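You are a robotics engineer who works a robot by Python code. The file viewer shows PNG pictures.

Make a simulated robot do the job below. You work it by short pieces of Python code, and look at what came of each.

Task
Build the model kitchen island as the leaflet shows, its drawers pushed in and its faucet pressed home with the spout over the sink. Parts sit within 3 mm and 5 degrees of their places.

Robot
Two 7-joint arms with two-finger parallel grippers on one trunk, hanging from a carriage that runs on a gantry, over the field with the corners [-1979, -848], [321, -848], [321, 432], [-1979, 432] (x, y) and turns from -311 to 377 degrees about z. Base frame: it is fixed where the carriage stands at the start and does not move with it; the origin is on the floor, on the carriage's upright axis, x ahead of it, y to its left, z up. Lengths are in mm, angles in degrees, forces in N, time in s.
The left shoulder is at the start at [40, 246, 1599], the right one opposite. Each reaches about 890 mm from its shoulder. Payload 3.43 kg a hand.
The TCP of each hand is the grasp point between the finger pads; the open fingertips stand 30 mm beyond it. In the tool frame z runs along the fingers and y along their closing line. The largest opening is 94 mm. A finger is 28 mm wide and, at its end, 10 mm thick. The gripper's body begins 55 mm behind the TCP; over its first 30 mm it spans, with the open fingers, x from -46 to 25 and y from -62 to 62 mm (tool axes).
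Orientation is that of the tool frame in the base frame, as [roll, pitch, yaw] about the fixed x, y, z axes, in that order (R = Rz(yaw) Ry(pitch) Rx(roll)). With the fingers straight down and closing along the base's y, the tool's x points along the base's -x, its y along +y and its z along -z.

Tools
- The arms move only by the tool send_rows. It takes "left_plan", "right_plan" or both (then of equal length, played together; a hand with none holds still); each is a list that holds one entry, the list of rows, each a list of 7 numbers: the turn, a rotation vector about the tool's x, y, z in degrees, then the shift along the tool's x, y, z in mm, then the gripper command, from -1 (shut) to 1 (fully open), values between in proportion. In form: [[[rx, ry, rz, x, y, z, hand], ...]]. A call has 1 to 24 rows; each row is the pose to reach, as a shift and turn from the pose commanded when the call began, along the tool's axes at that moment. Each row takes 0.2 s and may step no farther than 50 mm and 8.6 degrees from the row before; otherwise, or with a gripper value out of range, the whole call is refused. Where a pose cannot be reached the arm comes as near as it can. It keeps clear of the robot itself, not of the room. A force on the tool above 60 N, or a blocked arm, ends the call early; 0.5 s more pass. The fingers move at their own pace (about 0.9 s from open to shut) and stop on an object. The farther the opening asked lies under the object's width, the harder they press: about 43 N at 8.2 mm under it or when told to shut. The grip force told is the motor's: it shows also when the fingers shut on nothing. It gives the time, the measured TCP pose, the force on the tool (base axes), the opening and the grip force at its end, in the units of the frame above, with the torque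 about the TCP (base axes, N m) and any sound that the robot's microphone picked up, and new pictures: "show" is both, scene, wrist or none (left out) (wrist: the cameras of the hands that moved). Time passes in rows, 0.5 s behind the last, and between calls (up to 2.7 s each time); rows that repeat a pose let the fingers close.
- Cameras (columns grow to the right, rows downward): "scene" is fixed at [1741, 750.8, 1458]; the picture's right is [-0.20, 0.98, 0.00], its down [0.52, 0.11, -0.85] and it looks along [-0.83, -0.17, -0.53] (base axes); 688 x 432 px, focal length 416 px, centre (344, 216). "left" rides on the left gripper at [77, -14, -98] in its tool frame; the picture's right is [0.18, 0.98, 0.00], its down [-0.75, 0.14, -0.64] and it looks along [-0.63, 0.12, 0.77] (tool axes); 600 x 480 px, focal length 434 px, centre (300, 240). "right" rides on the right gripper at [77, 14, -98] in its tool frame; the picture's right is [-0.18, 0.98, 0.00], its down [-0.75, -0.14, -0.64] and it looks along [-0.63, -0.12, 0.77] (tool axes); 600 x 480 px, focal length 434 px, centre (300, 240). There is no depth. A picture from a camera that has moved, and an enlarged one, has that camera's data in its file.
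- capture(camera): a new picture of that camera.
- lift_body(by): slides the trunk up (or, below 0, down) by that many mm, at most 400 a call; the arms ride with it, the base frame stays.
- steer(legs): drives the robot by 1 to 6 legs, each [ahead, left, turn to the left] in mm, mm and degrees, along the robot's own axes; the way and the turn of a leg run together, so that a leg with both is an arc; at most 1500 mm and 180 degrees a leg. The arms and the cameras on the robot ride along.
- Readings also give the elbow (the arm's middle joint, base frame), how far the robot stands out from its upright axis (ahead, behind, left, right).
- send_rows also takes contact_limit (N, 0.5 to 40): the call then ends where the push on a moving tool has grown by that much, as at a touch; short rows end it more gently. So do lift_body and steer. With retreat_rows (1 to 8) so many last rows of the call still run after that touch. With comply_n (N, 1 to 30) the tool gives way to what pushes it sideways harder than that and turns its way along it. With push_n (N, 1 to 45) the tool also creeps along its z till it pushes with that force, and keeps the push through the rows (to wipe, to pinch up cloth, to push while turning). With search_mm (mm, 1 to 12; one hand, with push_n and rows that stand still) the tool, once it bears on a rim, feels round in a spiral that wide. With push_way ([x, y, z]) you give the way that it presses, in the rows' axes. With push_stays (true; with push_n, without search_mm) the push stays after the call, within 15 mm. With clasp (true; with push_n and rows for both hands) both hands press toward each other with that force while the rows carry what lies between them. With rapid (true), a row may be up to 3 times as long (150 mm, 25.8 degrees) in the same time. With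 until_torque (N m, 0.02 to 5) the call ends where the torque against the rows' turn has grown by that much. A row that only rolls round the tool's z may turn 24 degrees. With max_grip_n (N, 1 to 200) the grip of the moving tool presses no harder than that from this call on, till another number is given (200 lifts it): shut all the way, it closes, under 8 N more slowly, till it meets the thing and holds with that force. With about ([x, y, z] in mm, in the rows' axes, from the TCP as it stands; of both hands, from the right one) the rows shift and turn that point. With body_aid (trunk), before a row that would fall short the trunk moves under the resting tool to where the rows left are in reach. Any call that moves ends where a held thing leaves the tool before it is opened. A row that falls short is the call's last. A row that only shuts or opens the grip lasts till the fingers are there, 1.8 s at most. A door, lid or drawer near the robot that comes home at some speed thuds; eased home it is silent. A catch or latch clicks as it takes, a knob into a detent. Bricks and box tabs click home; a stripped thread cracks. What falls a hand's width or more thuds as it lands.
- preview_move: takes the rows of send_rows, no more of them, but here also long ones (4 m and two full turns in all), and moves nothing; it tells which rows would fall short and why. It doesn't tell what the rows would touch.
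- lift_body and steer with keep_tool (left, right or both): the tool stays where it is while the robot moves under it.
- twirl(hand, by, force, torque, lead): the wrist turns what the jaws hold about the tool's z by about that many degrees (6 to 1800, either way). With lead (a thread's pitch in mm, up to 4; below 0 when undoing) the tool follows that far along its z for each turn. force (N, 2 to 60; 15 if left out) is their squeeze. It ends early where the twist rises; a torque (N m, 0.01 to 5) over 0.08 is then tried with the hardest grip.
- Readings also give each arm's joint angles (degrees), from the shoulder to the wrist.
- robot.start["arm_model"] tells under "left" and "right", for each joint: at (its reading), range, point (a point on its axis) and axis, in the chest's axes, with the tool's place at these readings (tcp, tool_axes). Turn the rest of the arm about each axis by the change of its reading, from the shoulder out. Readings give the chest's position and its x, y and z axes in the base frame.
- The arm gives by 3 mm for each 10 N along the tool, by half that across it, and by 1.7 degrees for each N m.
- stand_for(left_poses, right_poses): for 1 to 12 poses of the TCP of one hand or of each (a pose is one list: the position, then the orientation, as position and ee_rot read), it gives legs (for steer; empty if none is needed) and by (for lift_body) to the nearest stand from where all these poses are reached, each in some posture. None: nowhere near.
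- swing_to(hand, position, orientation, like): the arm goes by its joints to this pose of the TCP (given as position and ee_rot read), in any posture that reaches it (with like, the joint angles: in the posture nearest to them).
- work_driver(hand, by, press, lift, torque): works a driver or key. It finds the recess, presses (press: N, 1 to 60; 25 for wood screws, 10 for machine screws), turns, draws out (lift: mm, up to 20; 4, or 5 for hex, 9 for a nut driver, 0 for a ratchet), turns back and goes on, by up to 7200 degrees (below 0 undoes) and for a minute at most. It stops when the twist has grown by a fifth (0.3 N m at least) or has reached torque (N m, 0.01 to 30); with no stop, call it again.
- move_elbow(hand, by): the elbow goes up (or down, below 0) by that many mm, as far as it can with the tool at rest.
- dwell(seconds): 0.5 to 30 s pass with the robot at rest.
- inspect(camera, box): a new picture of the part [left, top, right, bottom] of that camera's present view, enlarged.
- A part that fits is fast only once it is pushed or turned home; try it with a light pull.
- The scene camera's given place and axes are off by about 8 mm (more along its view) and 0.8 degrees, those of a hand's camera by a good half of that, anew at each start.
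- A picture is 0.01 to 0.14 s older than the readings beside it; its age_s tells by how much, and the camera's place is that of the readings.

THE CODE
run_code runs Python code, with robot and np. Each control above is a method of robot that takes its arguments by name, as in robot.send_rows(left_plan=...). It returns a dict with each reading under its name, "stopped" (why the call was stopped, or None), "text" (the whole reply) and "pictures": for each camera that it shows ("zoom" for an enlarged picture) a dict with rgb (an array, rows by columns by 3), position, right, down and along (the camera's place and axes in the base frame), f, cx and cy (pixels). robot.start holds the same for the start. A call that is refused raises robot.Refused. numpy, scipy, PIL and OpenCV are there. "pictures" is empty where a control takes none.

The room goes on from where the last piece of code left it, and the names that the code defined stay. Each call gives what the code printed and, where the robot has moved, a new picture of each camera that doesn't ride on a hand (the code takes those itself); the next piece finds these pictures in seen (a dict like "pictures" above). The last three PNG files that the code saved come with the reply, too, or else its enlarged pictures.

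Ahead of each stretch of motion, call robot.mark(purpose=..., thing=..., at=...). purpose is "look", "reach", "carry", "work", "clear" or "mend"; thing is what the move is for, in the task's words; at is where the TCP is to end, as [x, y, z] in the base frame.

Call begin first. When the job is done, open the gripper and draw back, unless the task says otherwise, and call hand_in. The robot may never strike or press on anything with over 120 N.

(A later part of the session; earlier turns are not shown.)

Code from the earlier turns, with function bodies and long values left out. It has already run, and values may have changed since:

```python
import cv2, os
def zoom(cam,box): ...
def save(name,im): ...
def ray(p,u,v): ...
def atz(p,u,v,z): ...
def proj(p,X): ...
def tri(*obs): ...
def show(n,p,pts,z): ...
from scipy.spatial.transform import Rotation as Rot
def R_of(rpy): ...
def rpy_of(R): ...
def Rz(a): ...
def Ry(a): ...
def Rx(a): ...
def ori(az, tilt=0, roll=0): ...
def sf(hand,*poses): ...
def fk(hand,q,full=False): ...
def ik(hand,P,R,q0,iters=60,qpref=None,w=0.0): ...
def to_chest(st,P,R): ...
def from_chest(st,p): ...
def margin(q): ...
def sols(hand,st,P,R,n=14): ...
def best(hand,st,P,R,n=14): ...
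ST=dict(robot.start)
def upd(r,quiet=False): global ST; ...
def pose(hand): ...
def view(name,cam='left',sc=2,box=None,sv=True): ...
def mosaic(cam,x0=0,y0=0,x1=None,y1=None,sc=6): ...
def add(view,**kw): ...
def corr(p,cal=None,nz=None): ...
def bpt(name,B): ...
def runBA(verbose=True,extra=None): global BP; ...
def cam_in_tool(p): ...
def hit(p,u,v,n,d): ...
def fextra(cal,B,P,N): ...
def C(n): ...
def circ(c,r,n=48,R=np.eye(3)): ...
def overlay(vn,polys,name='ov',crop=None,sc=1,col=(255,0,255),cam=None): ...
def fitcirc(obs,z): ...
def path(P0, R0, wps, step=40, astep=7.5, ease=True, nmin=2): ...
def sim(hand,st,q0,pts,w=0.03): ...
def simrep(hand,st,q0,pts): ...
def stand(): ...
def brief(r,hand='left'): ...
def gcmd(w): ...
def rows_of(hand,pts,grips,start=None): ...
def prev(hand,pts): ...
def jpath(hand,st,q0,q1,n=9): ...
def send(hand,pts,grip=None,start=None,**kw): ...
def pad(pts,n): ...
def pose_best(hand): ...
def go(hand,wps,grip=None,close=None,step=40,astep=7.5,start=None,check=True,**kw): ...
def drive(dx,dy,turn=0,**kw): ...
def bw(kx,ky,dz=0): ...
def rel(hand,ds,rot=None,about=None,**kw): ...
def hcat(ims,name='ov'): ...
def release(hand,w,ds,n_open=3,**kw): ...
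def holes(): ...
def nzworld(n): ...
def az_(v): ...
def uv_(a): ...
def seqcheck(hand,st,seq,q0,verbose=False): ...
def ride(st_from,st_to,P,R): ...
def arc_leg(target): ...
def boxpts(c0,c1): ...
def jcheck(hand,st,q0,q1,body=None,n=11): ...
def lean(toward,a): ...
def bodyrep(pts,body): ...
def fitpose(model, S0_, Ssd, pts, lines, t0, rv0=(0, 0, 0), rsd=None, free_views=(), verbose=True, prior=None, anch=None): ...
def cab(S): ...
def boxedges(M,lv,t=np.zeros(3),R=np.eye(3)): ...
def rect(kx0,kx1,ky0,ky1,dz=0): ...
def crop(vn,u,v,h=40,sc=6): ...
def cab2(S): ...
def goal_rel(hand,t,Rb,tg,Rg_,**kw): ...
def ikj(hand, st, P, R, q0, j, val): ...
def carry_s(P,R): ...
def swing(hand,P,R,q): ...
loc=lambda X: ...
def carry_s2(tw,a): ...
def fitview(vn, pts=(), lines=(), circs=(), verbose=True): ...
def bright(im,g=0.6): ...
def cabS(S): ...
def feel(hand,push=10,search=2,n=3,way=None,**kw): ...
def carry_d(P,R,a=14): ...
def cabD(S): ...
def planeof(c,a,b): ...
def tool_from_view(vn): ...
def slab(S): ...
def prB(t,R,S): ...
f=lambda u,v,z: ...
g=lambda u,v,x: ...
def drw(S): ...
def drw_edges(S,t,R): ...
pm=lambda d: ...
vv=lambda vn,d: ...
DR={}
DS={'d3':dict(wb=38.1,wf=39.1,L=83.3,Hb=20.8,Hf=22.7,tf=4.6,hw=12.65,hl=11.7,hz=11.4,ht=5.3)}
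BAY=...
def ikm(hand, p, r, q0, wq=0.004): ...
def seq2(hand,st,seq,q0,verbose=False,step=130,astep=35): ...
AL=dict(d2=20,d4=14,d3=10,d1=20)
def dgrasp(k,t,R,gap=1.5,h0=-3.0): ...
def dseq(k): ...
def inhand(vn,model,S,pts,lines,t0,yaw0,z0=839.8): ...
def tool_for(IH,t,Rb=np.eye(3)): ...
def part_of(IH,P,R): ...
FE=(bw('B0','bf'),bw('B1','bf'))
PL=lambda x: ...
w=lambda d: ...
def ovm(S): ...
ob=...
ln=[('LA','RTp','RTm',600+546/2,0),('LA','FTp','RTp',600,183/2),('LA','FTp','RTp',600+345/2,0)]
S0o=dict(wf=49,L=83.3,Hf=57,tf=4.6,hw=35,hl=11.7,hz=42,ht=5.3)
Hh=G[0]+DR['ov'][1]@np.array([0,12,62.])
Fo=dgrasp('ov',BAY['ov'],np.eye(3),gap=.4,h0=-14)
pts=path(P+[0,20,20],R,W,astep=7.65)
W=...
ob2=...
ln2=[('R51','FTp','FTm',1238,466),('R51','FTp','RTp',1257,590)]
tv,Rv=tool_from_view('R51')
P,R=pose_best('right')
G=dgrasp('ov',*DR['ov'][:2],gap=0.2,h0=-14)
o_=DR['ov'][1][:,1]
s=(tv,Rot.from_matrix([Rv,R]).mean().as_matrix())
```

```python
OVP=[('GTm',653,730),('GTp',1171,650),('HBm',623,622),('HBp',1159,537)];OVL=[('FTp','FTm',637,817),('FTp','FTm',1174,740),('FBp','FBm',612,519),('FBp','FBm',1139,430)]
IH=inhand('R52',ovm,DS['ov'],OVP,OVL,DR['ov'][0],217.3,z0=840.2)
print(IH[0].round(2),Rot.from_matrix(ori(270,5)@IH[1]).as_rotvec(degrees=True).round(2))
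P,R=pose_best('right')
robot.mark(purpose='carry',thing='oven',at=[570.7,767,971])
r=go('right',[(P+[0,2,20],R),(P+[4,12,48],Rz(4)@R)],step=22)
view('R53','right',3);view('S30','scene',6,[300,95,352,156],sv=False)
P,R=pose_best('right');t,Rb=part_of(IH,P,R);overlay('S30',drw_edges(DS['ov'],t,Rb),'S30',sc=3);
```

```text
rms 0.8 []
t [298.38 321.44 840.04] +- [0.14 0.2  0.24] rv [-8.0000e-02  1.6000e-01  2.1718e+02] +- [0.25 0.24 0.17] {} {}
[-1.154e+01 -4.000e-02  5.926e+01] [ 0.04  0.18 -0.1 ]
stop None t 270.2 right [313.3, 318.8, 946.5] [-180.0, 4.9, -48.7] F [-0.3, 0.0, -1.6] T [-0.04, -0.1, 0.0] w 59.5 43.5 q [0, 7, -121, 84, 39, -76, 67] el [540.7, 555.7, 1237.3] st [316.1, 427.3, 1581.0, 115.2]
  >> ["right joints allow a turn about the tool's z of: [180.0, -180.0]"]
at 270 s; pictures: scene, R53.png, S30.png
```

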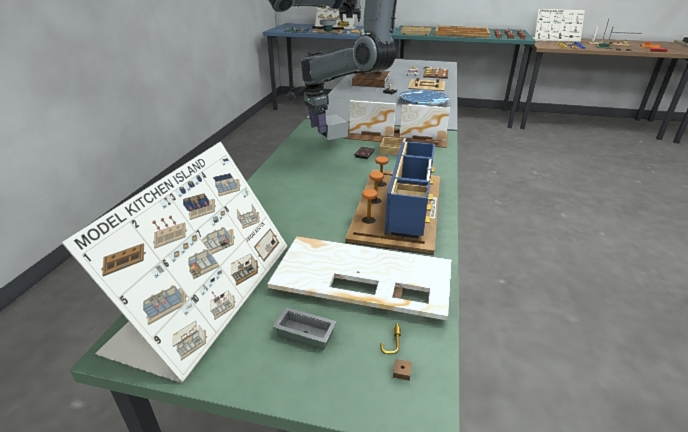

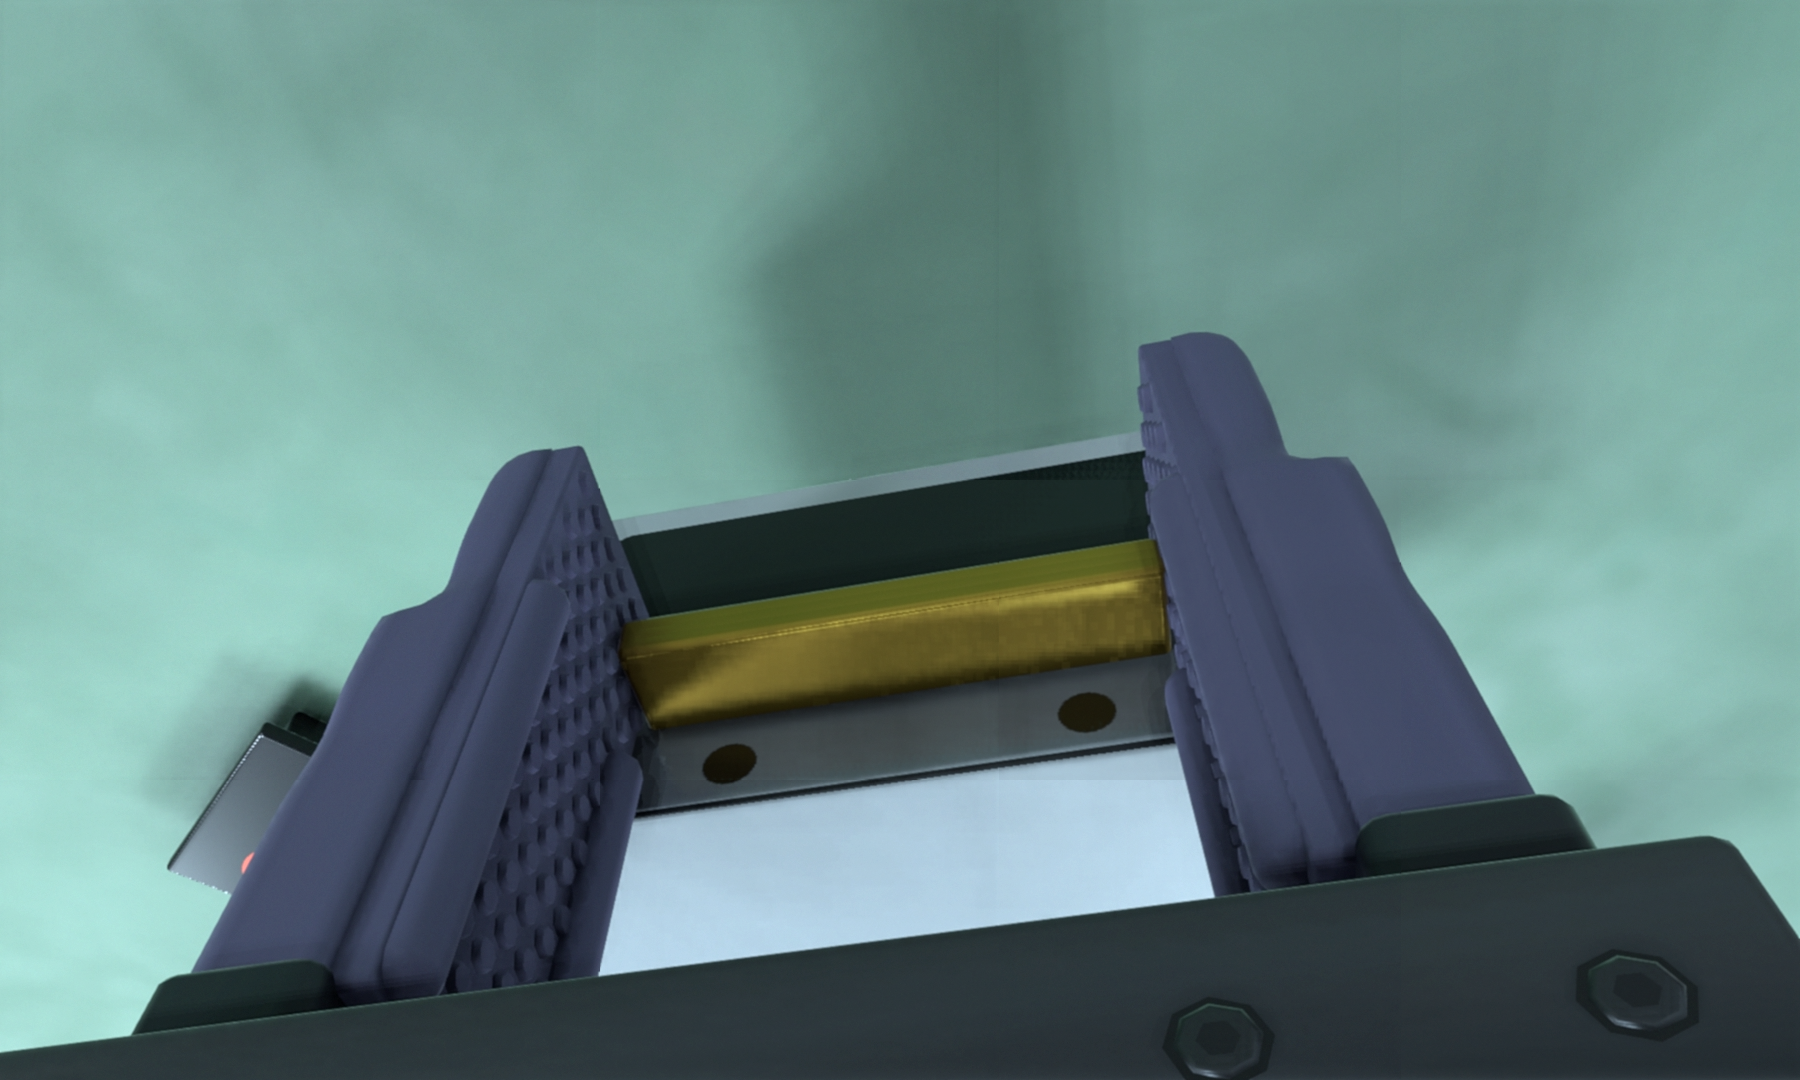

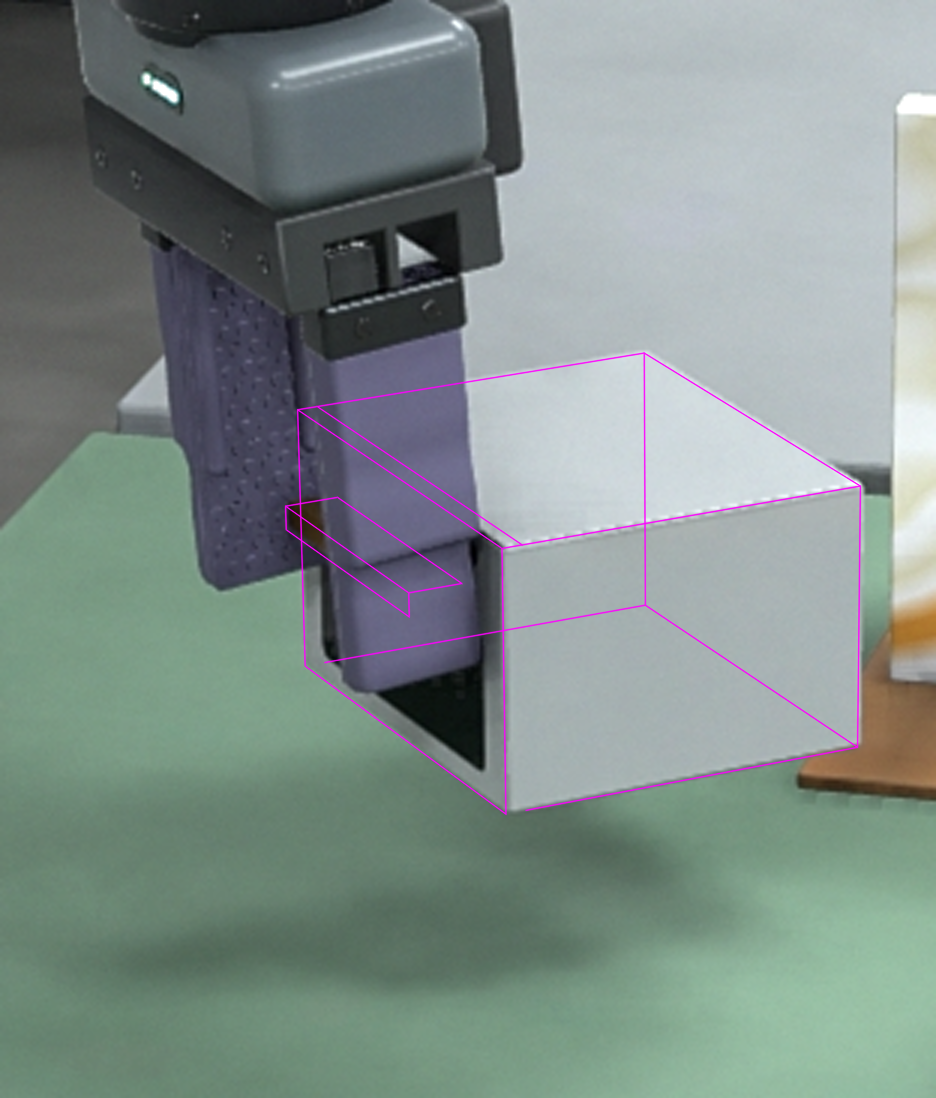

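```python
F=tool_for(IH,BAY['ov']+[0,96,1.3]);print(F[0],rpy_of(F[1]))
P,R=pose_best('right')
wps=[(np.array([345,440,968.]),ori(158,5)),(np.array([392,660,975.]),ori(208,5)),(np.array([440,845,975.]),ori(250,5)),(F[0]+[-55,14,1],ori(266,5)),F]
pts=path(P,R,wps,astep=7.65);bodyrep(pts,(boxpts([-49,-83.3,0],[49,0,57])@IH[1].T+IH[0]));simrep('right',stand(),ST['right_joint angles'],pts);prev('right',pts[:24])
```

```text
[570.53683159 863.0030643  971.81332746] [179.82176361   5.04370272  90.07987004]
    [318. 336. 950.] [212. 313. 892.] [341. 441. 949.]
    [336. 404. 964.] [225. 370. 906.] [346. 497. 963.]
    [352. 471. 970.] [243. 428. 911.] [349. 545. 969.]
    [366. 537. 973.] [266. 488. 914.] [349. 587. 972.]
    [379. 603. 974.] [270. 530. 916.] [376. 646. 974.]
    [394. 669. 975.] [283. 577. 917.] [404. 703. 974.]
    [407. 742. 975.] [302. 637. 917.] [430. 765. 974.]
    [423. 811. 975.] [331. 700. 917.] [457. 822. 974.]
    [457. 859. 975.] [384. 749. 916.] [500. 855. 974.]
    [532. 876. 972.] [478. 773. 914.] [580. 862. 972.]
    [571. 863. 972.] [522. 763. 914.] [620. 846. 971.]
  n 21 maxerr 0.2 minmargin 26 minelbow 1242 [ 31  65 -79  90 -48 -18 -50] [ 747.  777. 1435.]
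  preview: every row is in reach
at 270 s; pictures: scene
```

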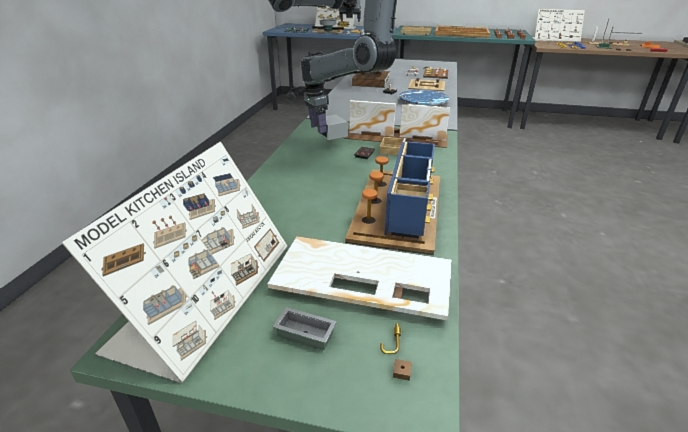

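```python
r=go('right',wps,astep=7.65)
view('R54','right',3);view('S31','scene',6,[400,125,480,205],sv=False)
P,R=pose_best('right');t,Rb=part_of(IH,P,R);print(t,Rot.from_matrix(Rb).as_rotvec(degrees=True))
overlay('S31',drw_edges(DS['ov'],t,Rb),'S31',sc=2);
```

```text
stop None t 274.8 right [567.5, 864.1, 974.3] [-179.8, 4.9, 90.4] F [0.4, -1.5, -2.3] T [0.09, 0.03, -0.02] w 59.5 42.8 q [34, 65, -83, 90, -47, -18, -49] el [744.6, 783.6, 1441.7] st [316.1, 427.2, 1581.1, 115.2]
  >> ["right joints allow a turn about the tool's z of: [360.0, -130.0]"]
[567.46647067 847.13677686 916.29129151] [0.15674498 0.29393437 0.29246942]
at 275 s; pictures: scene, R54.png, S31.png
```

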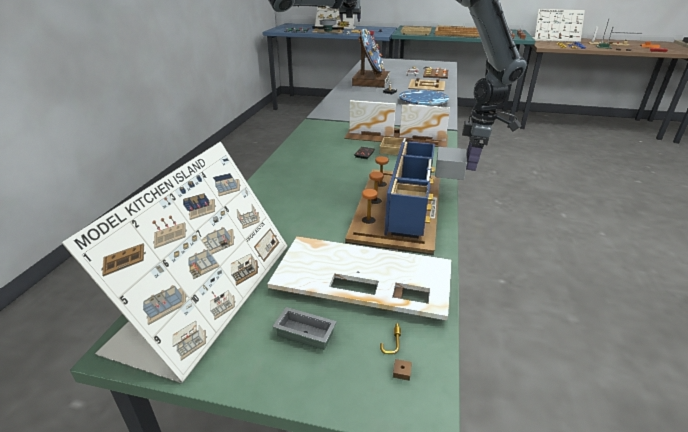

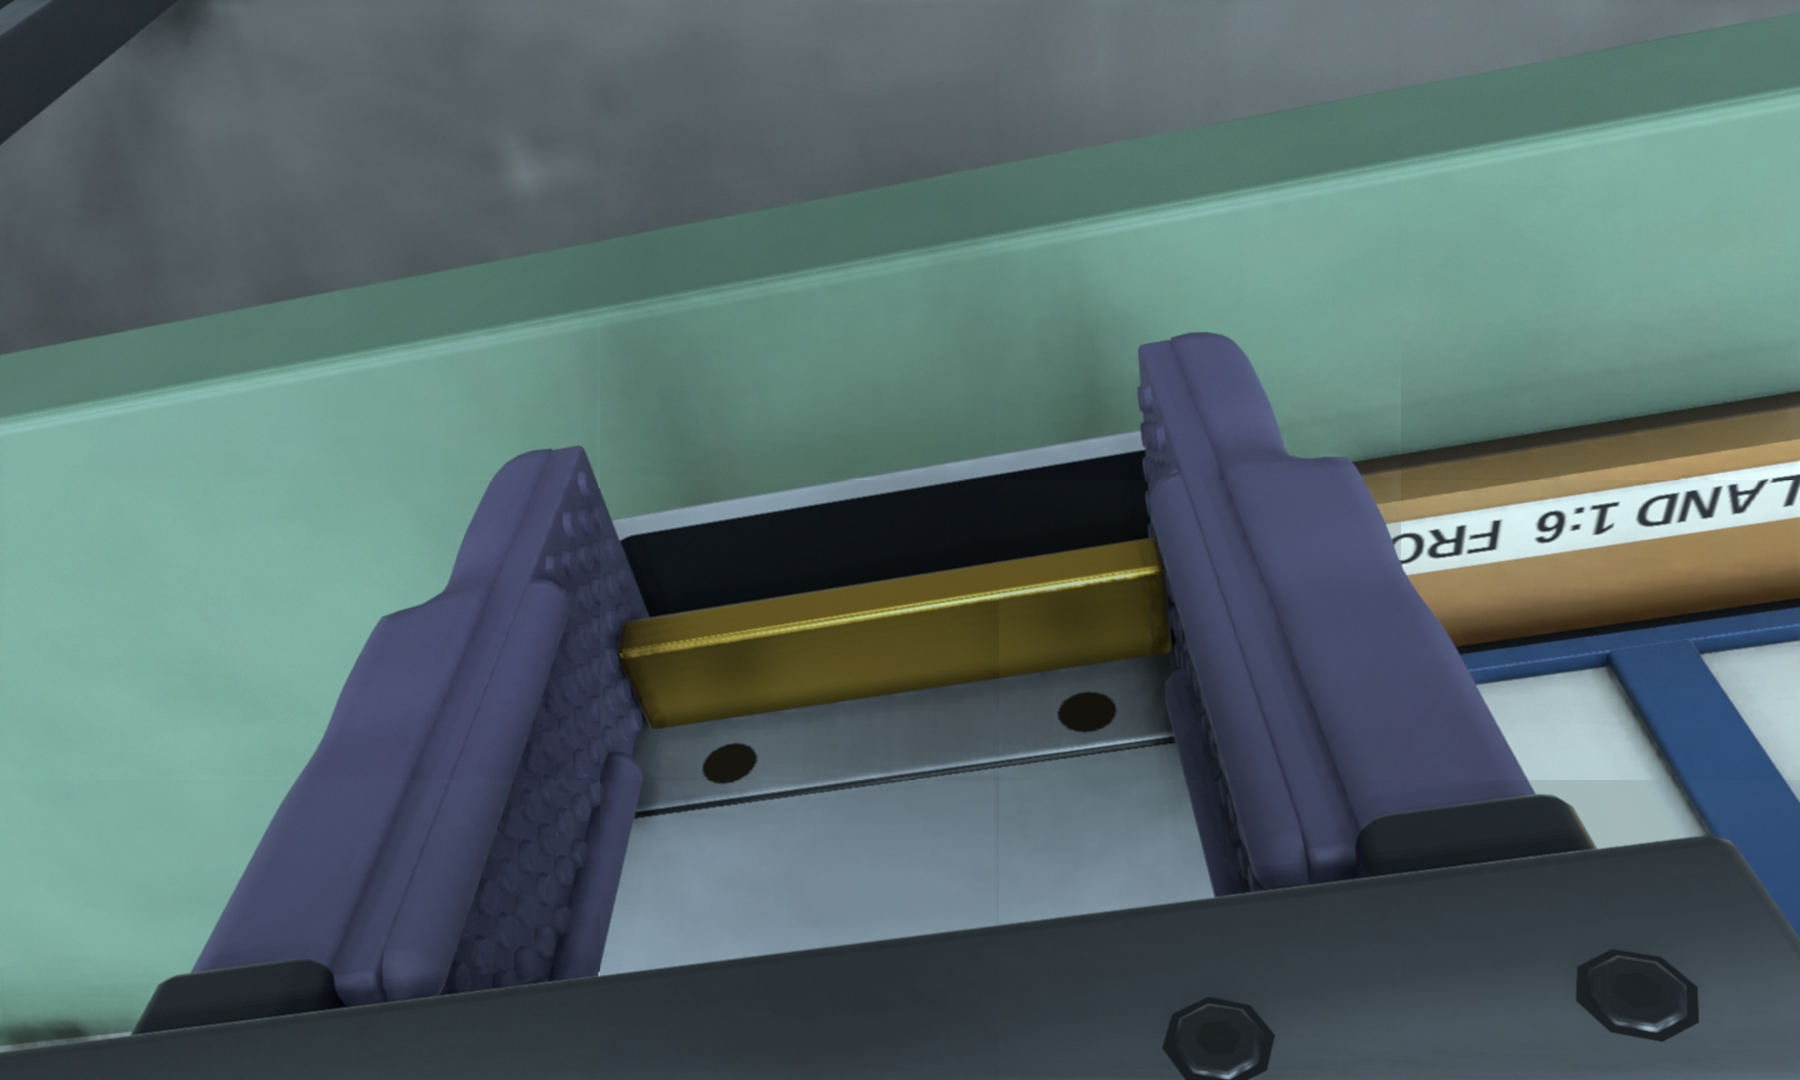

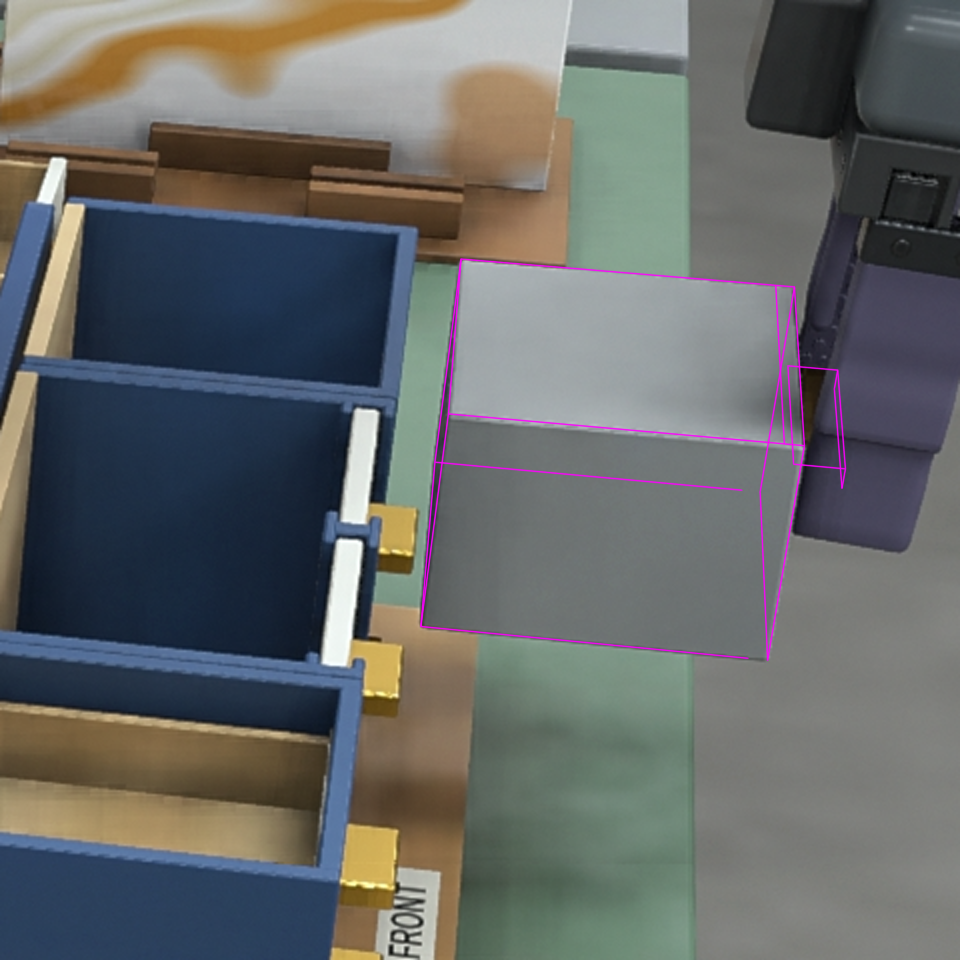

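```python
CB=(np.array([500,751.3,870.3]),np.array([900,751.3,870.3]))
fitview('R54',[],[FE+(1378,503),FE+(1800,441),PL(693.2)+(1609,655),PL(693.2)+(1712,835),PL(709.1)+(1693,643),PL(709.1)+(1800,810),CB+(1463,654),CB+(1800,608)])
tv,Rv=tool_from_view('R54');t,Rb=part_of(IH,tv,Rv);print('oven',t.round(2),Rot.from_matrix(Rb).as_rotvec(degrees=True).round(2),'rear',(t+Rb@[0,-83.3,0]).round(2))
s=view('S31z','scene',6,[425,140,445,182],sv=False)
a=cv2.resize(s['rgb'],None,fx=5,fy=5,interpolation=cv2.INTER_CUBIC)
hcat([a,crop('R47',130,760,50,6),crop('R47',60,890,50,6)])
c=C('R49');print([hit(c,u,v,[0,1,0],751.5).round(1) for u,v in((1268,657),(1282,703),(1322,698),(1163,190),(1226,509),(1222,492))])
```

```text
R54 noise [ 0.17 -0.23 -0.09 -0.01  0.   -0.04] res [-1.5  1.3 -1.8  1.3 -1.4  1.9 -0.2  0.6]
oven [567.75 846.92 916.25] [0.17 0.24 0.33] rear [568.23 763.62 916.01]
[array([864.2, 751.5, 972.7]), array([864.3, 751.5, 979.4]), array([868.4, 751.5, 979.5]), array([868.6, 751.5, 871.1]), array([864.3, 751.5, 947.9]), array([864.4, 751.5, 944.7])]
at 275 s; pictures: ov.png
```

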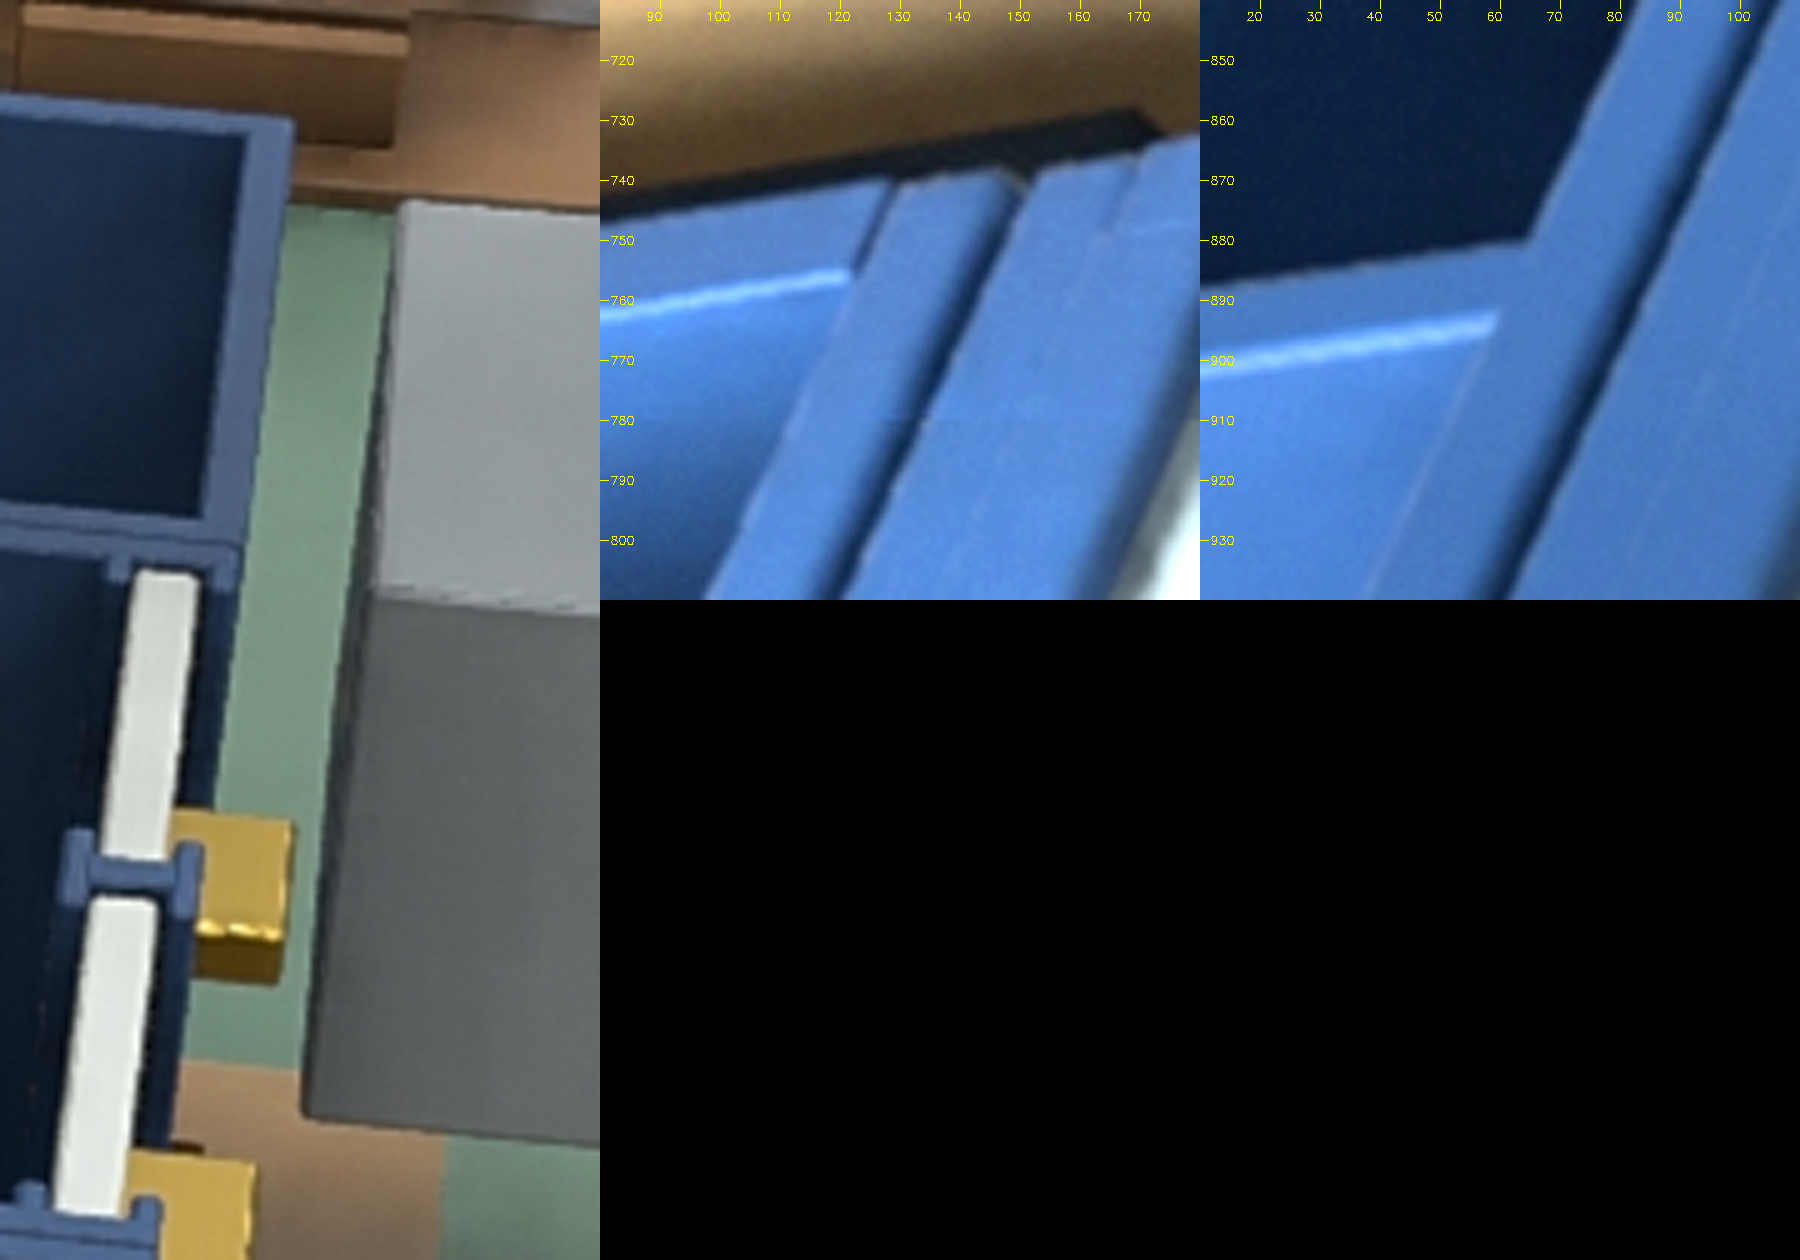

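```python
c=C('R47');print([hit(c,u,v,[0,1,0],751.3).round(1) for u,v in((129,740),(121,757),(65,880),(58,895),(38,938),(147,738),(58,936))])
cs=C('S31z');g=lambda u,v,x:hit(cs,u/5,v/5,[1,0,0],x).round(1)
print('oven top',g(372,597,617.1),g(398,200,519.3),'bottom',g(302,1117,617.1),'cab',g(295,118,516.3),g(243,540,625.2),g(198,517,620.4))
```

```text
[array([619.4, 751.3, 869.1]), array([619.4, 751.3, 874.2]), array([619.7, 751.3, 908.3]), array([619.7, 751.3, 912.1]), array([619.7, 751.3, 922.7]), array([624.3, 751.3, 869.4]), array([624.5, 751.3, 922.9])]
oven top [617.1 764.5 971.5] [519.3 763.3 973. ] bottom [617.1 764.4 915.9] cab [516.3 752.  979.7] [625.2 751.7 979.7] [620.4 747.2 979.5]
at 275 s; pictures: none, as the robot has not moved
```

```python
r=goal_rel('right',t,Rb,np.array([570.0,837.0,913.9]),Rz(0.05))
view('R55','right',3)
s=view('S32z','scene',6,[425,140,445,182],sv=False)
hcat([cv2.resize(s['rgb'],None,fx=5,fy=5,interpolation=cv2.INTER_CUBIC)])
```

```text
rot [-0.17 -0.24 -0.28] shift [ 2.25 -9.92 -2.35]
stop None t 275.9 right [568.1, 854.8, 971.4] [179.6, 4.9, 89.9] F [0.7, 0.3, -1.6] T [0.11, 0.03, 0.0] w 59.5 42.5 q [33, 65, -83, 91, -47, -19, -48] el [744.3, 781.8, 1439.9] st [316.2, 427.3, 1581.1, 115.2]
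  >> ["right joints allow a turn about the tool's z of: [230.0, -130.0]"]
at 276 s; pictures: scene, R55.png, ov.png
```

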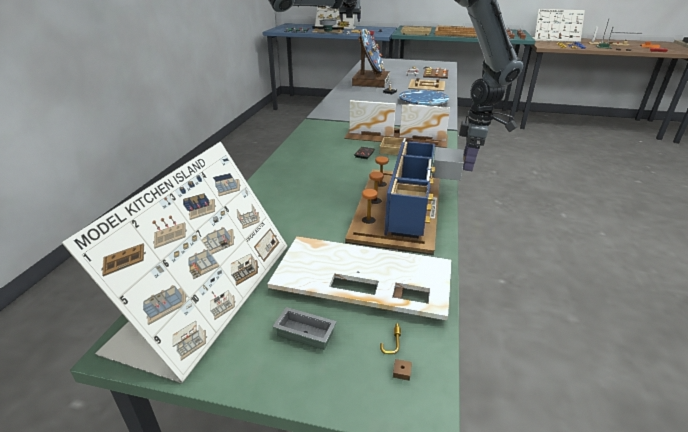

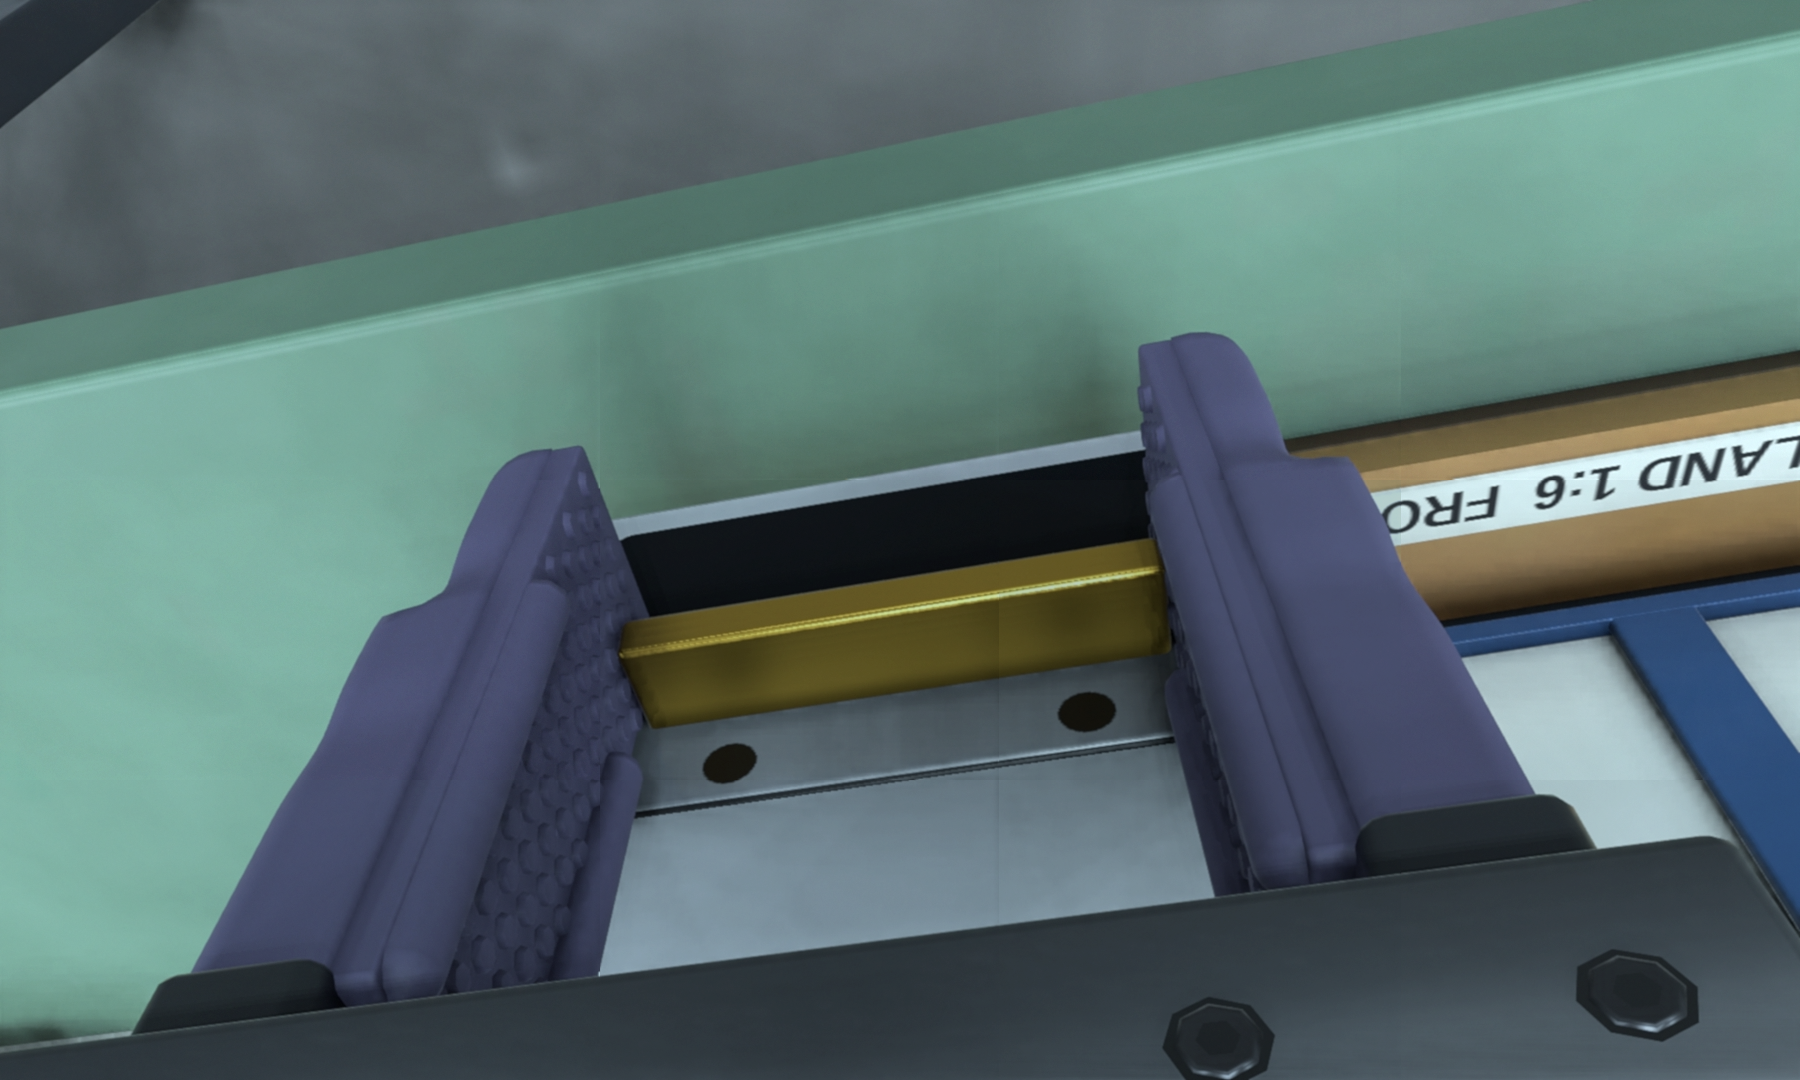

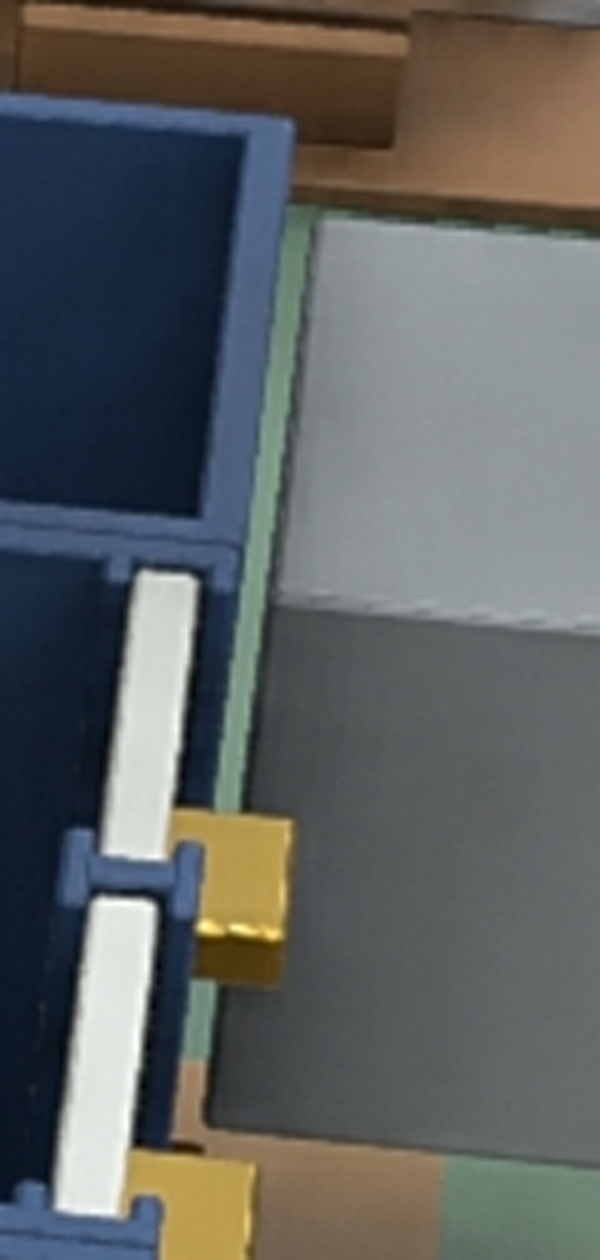

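```python
fitview('R55',[],[FE+(1362,470),FE+(1800,401),PL(693.2)+(1612,623),PL(693.2)+(1738,835),PL(709.1)+(1698,609),PL(709.1)+(1800,757),CB+(1447,627),CB+(1800,573)])
tv,Rv=tool_from_view('R55');t,Rb=part_of(IH,tv,Rv);print('oven',t.round(2),Rot.from_matrix(Rb).as_rotvec(degrees=True).round(2),'rear',(t+Rb@[0,-83.3,0]).round(2))
cs=C('S32z');xr=(t+Rb@[0,-83.3,0])[0]
print('oven top',g(279,603,xr+48.9),g(321,214,xr-48.9),'bottom',g(206,1127,xr+48.9))
```

```text
R55 noise [ 0.19  2.87  0.15 -0.09 -0.01 -0.01] res [-2.8  1.7 -1.9  2.9 -1.5  0.5 -0.4 -0.1]
oven [569.91 838.21 913.77] [ 0.1  -0.26 -0.16] rear [569.67 754.91 913.63]
oven top [618.6 755.8 970.7] [520.8 755.8 971.3] bottom [618.6 755.3 914.5]
at 276 s; pictures: none, as the robot has not moved
```

```python
robot.mark(purpose='work',thing='oven',at=[570,767,971])
r=rel('right',[[0.2,-12,0],[0.1,-70,-0.3],[0.1,-88.3,-0.5]],step=8,contact_limit=3.5)
view('R56','right',3)
tv,Rv=tool_from_view('R56');t,Rb=part_of(IH,tv,Rv);print('oven',t.round(2),Rot.from_matrix(Rb).as_rotvec(degrees=True).round(2))
view('S33','scene',6,[385,125,465,205],sv=False);overlay('S33',[],'S33',sc=2);
```

```text
stop stopped in row 3 (right hand): the force on the tool changed by as much as was asked; the commanded pose now lies on the row's line, as far along as the tool got t 277.1 right [568.9, 847.2, 972.1] [179.7, 4.9, 90.0] F [0.9, 0.2, -1.2] T [0.15, -0.01, 0.09] w 59.5 43.4 q [32, 65, -83, 93, -46, -20, -48] el [749.6, 778.0, 1440.7] st [316.2, 427.2, 1581.1, 115.2]
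  >> ["right joints allow a turn about the tool's z of: [230.0, -130.0]", "stopped in row 3 (right hand): the force on the tool changed by as much as was asked; the commanded pose now lies on the row's line, as far along as the tool got"]
oven [570.47 832.36 914.29] [ 0.19 -0.3  -0.11]
at 277 s; pictures: scene, R56.png, S33.png
```

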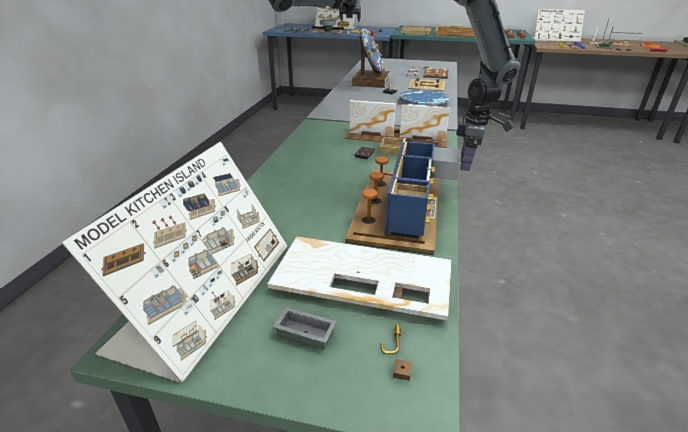

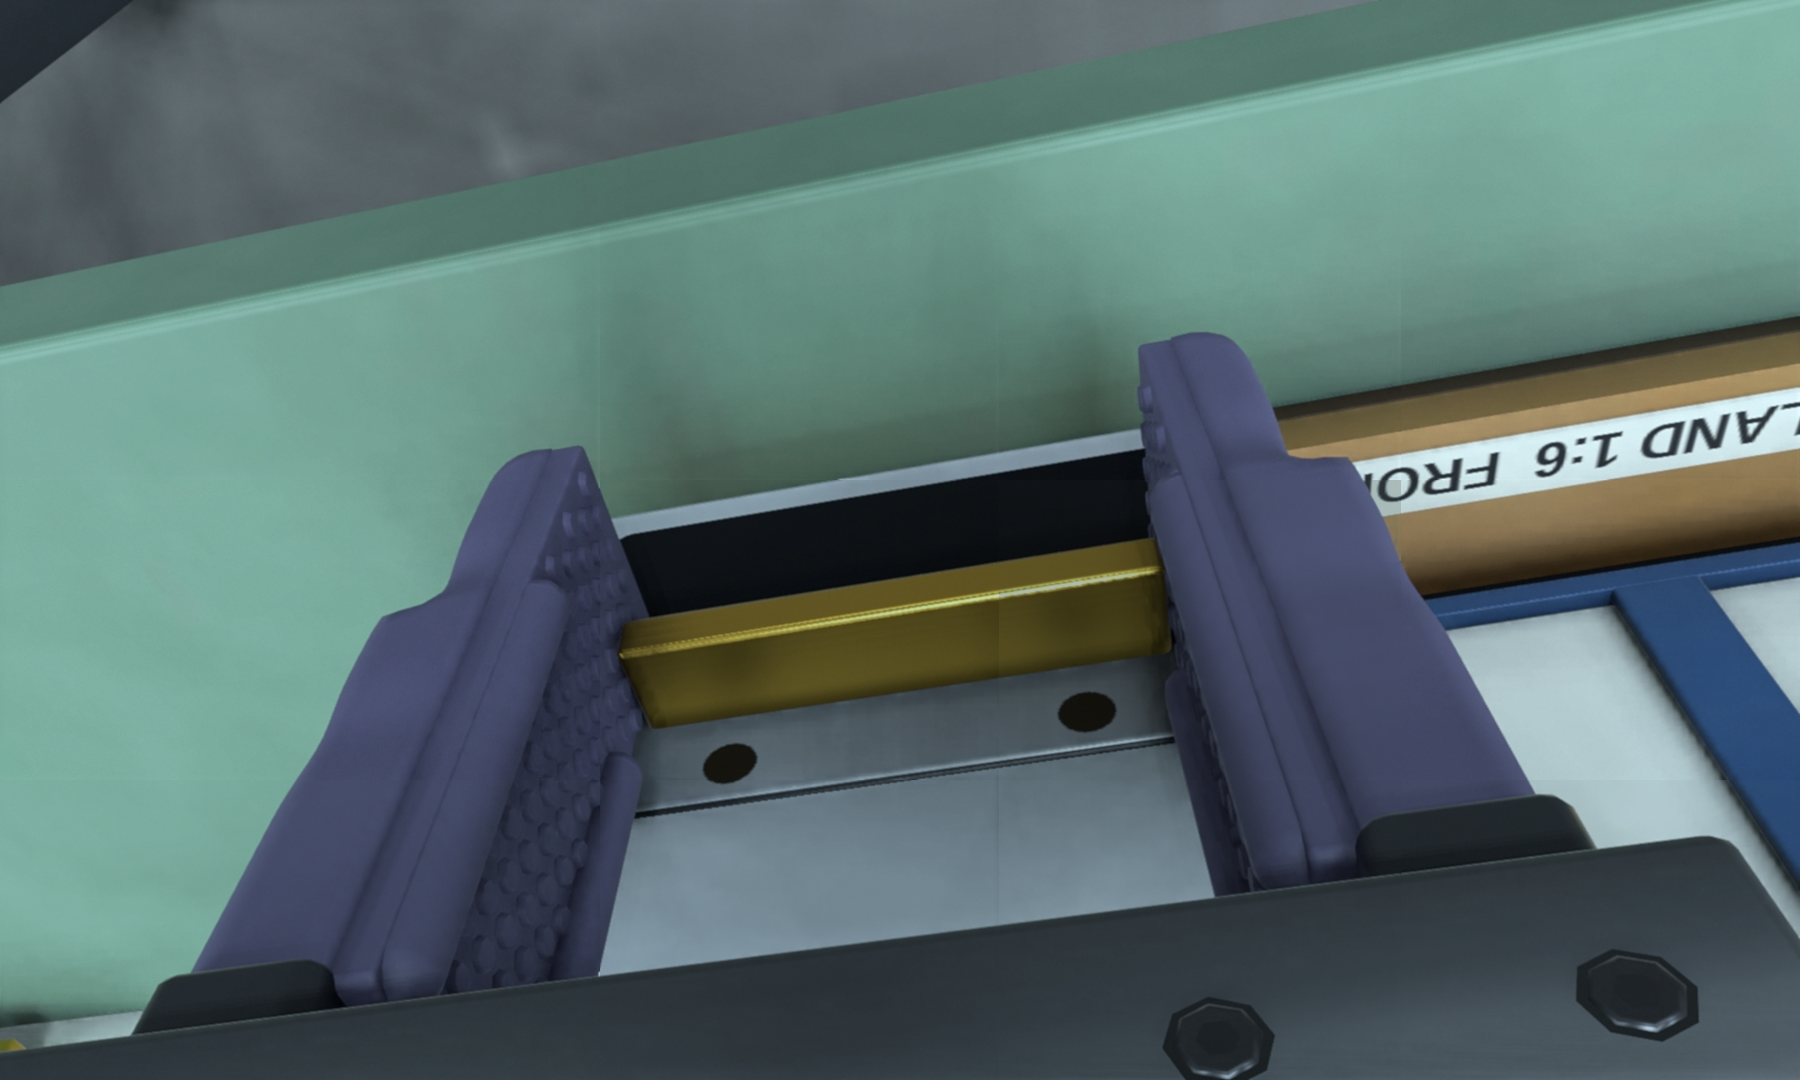

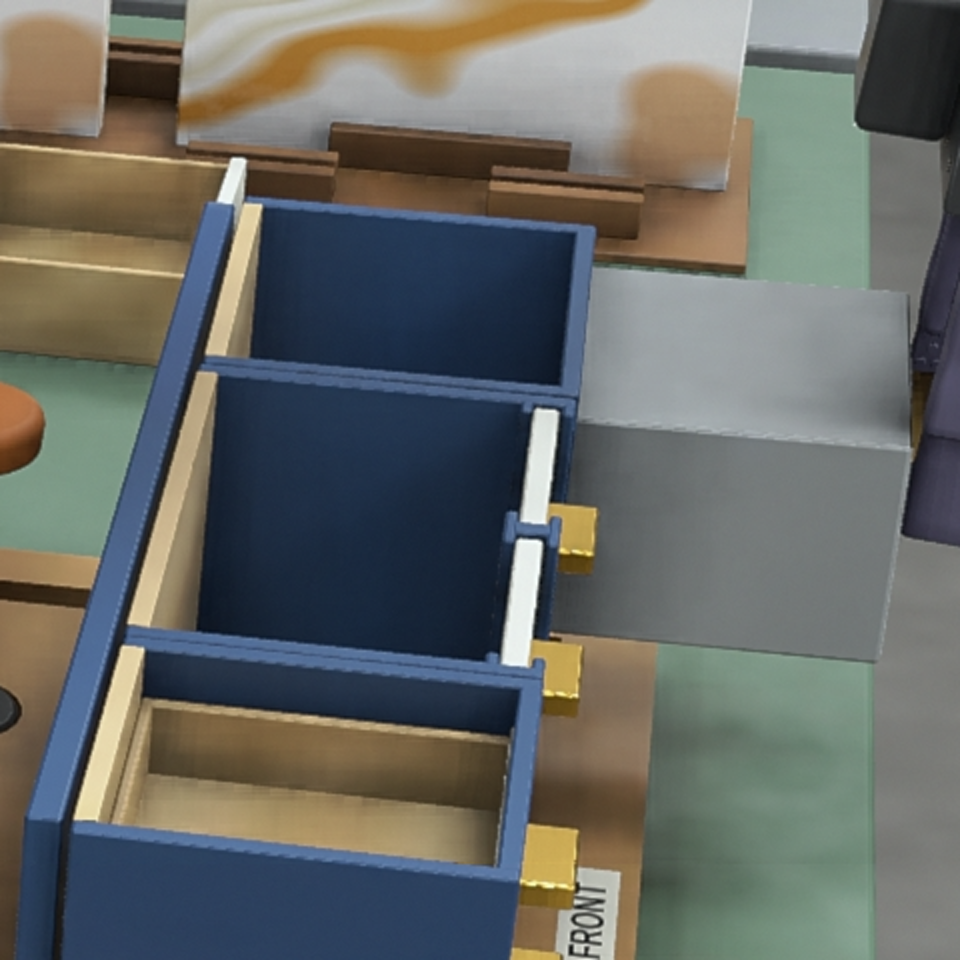

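```python
r=rel('right',[[0.5,-6,-0.1],[0.5,-62,-0.4],[0.5,-82.0,-0.6]],step=8,contact_limit=4)
view('R57','right',3)
tv,Rv=tool_from_view('R57');t,Rb=part_of(IH,tv,Rv);print('oven',t.round(2),Rot.from_matrix(Rb).as_rotvec(degrees=True).round(2))
view('S34','scene',6,[385,125,465,205],sv=False);overlay('S34',[],'S34',sc=2);
```

```text
stop None t 280.9 right [568.5, 766.8, 972.0] [179.7, 4.8, 90.0] F [-0.2, 1.5, 0.9] T [0.13, 0.06, 0.08] w 59.5 42.8 q [25, 69, -86, 104, -38, -27, -45] el [769.2, 760.5, 1444.6] st [316.2, 427.6, 1581.1, 115.2]
  >> ["right joints allow a turn about the tool's z of: [230.0, -130.0]"]
oven [571.15 750.62 913.15] [ 0.29 -0.09  0.02]
at 281 s; pictures: scene, R57.png, S34.png
```

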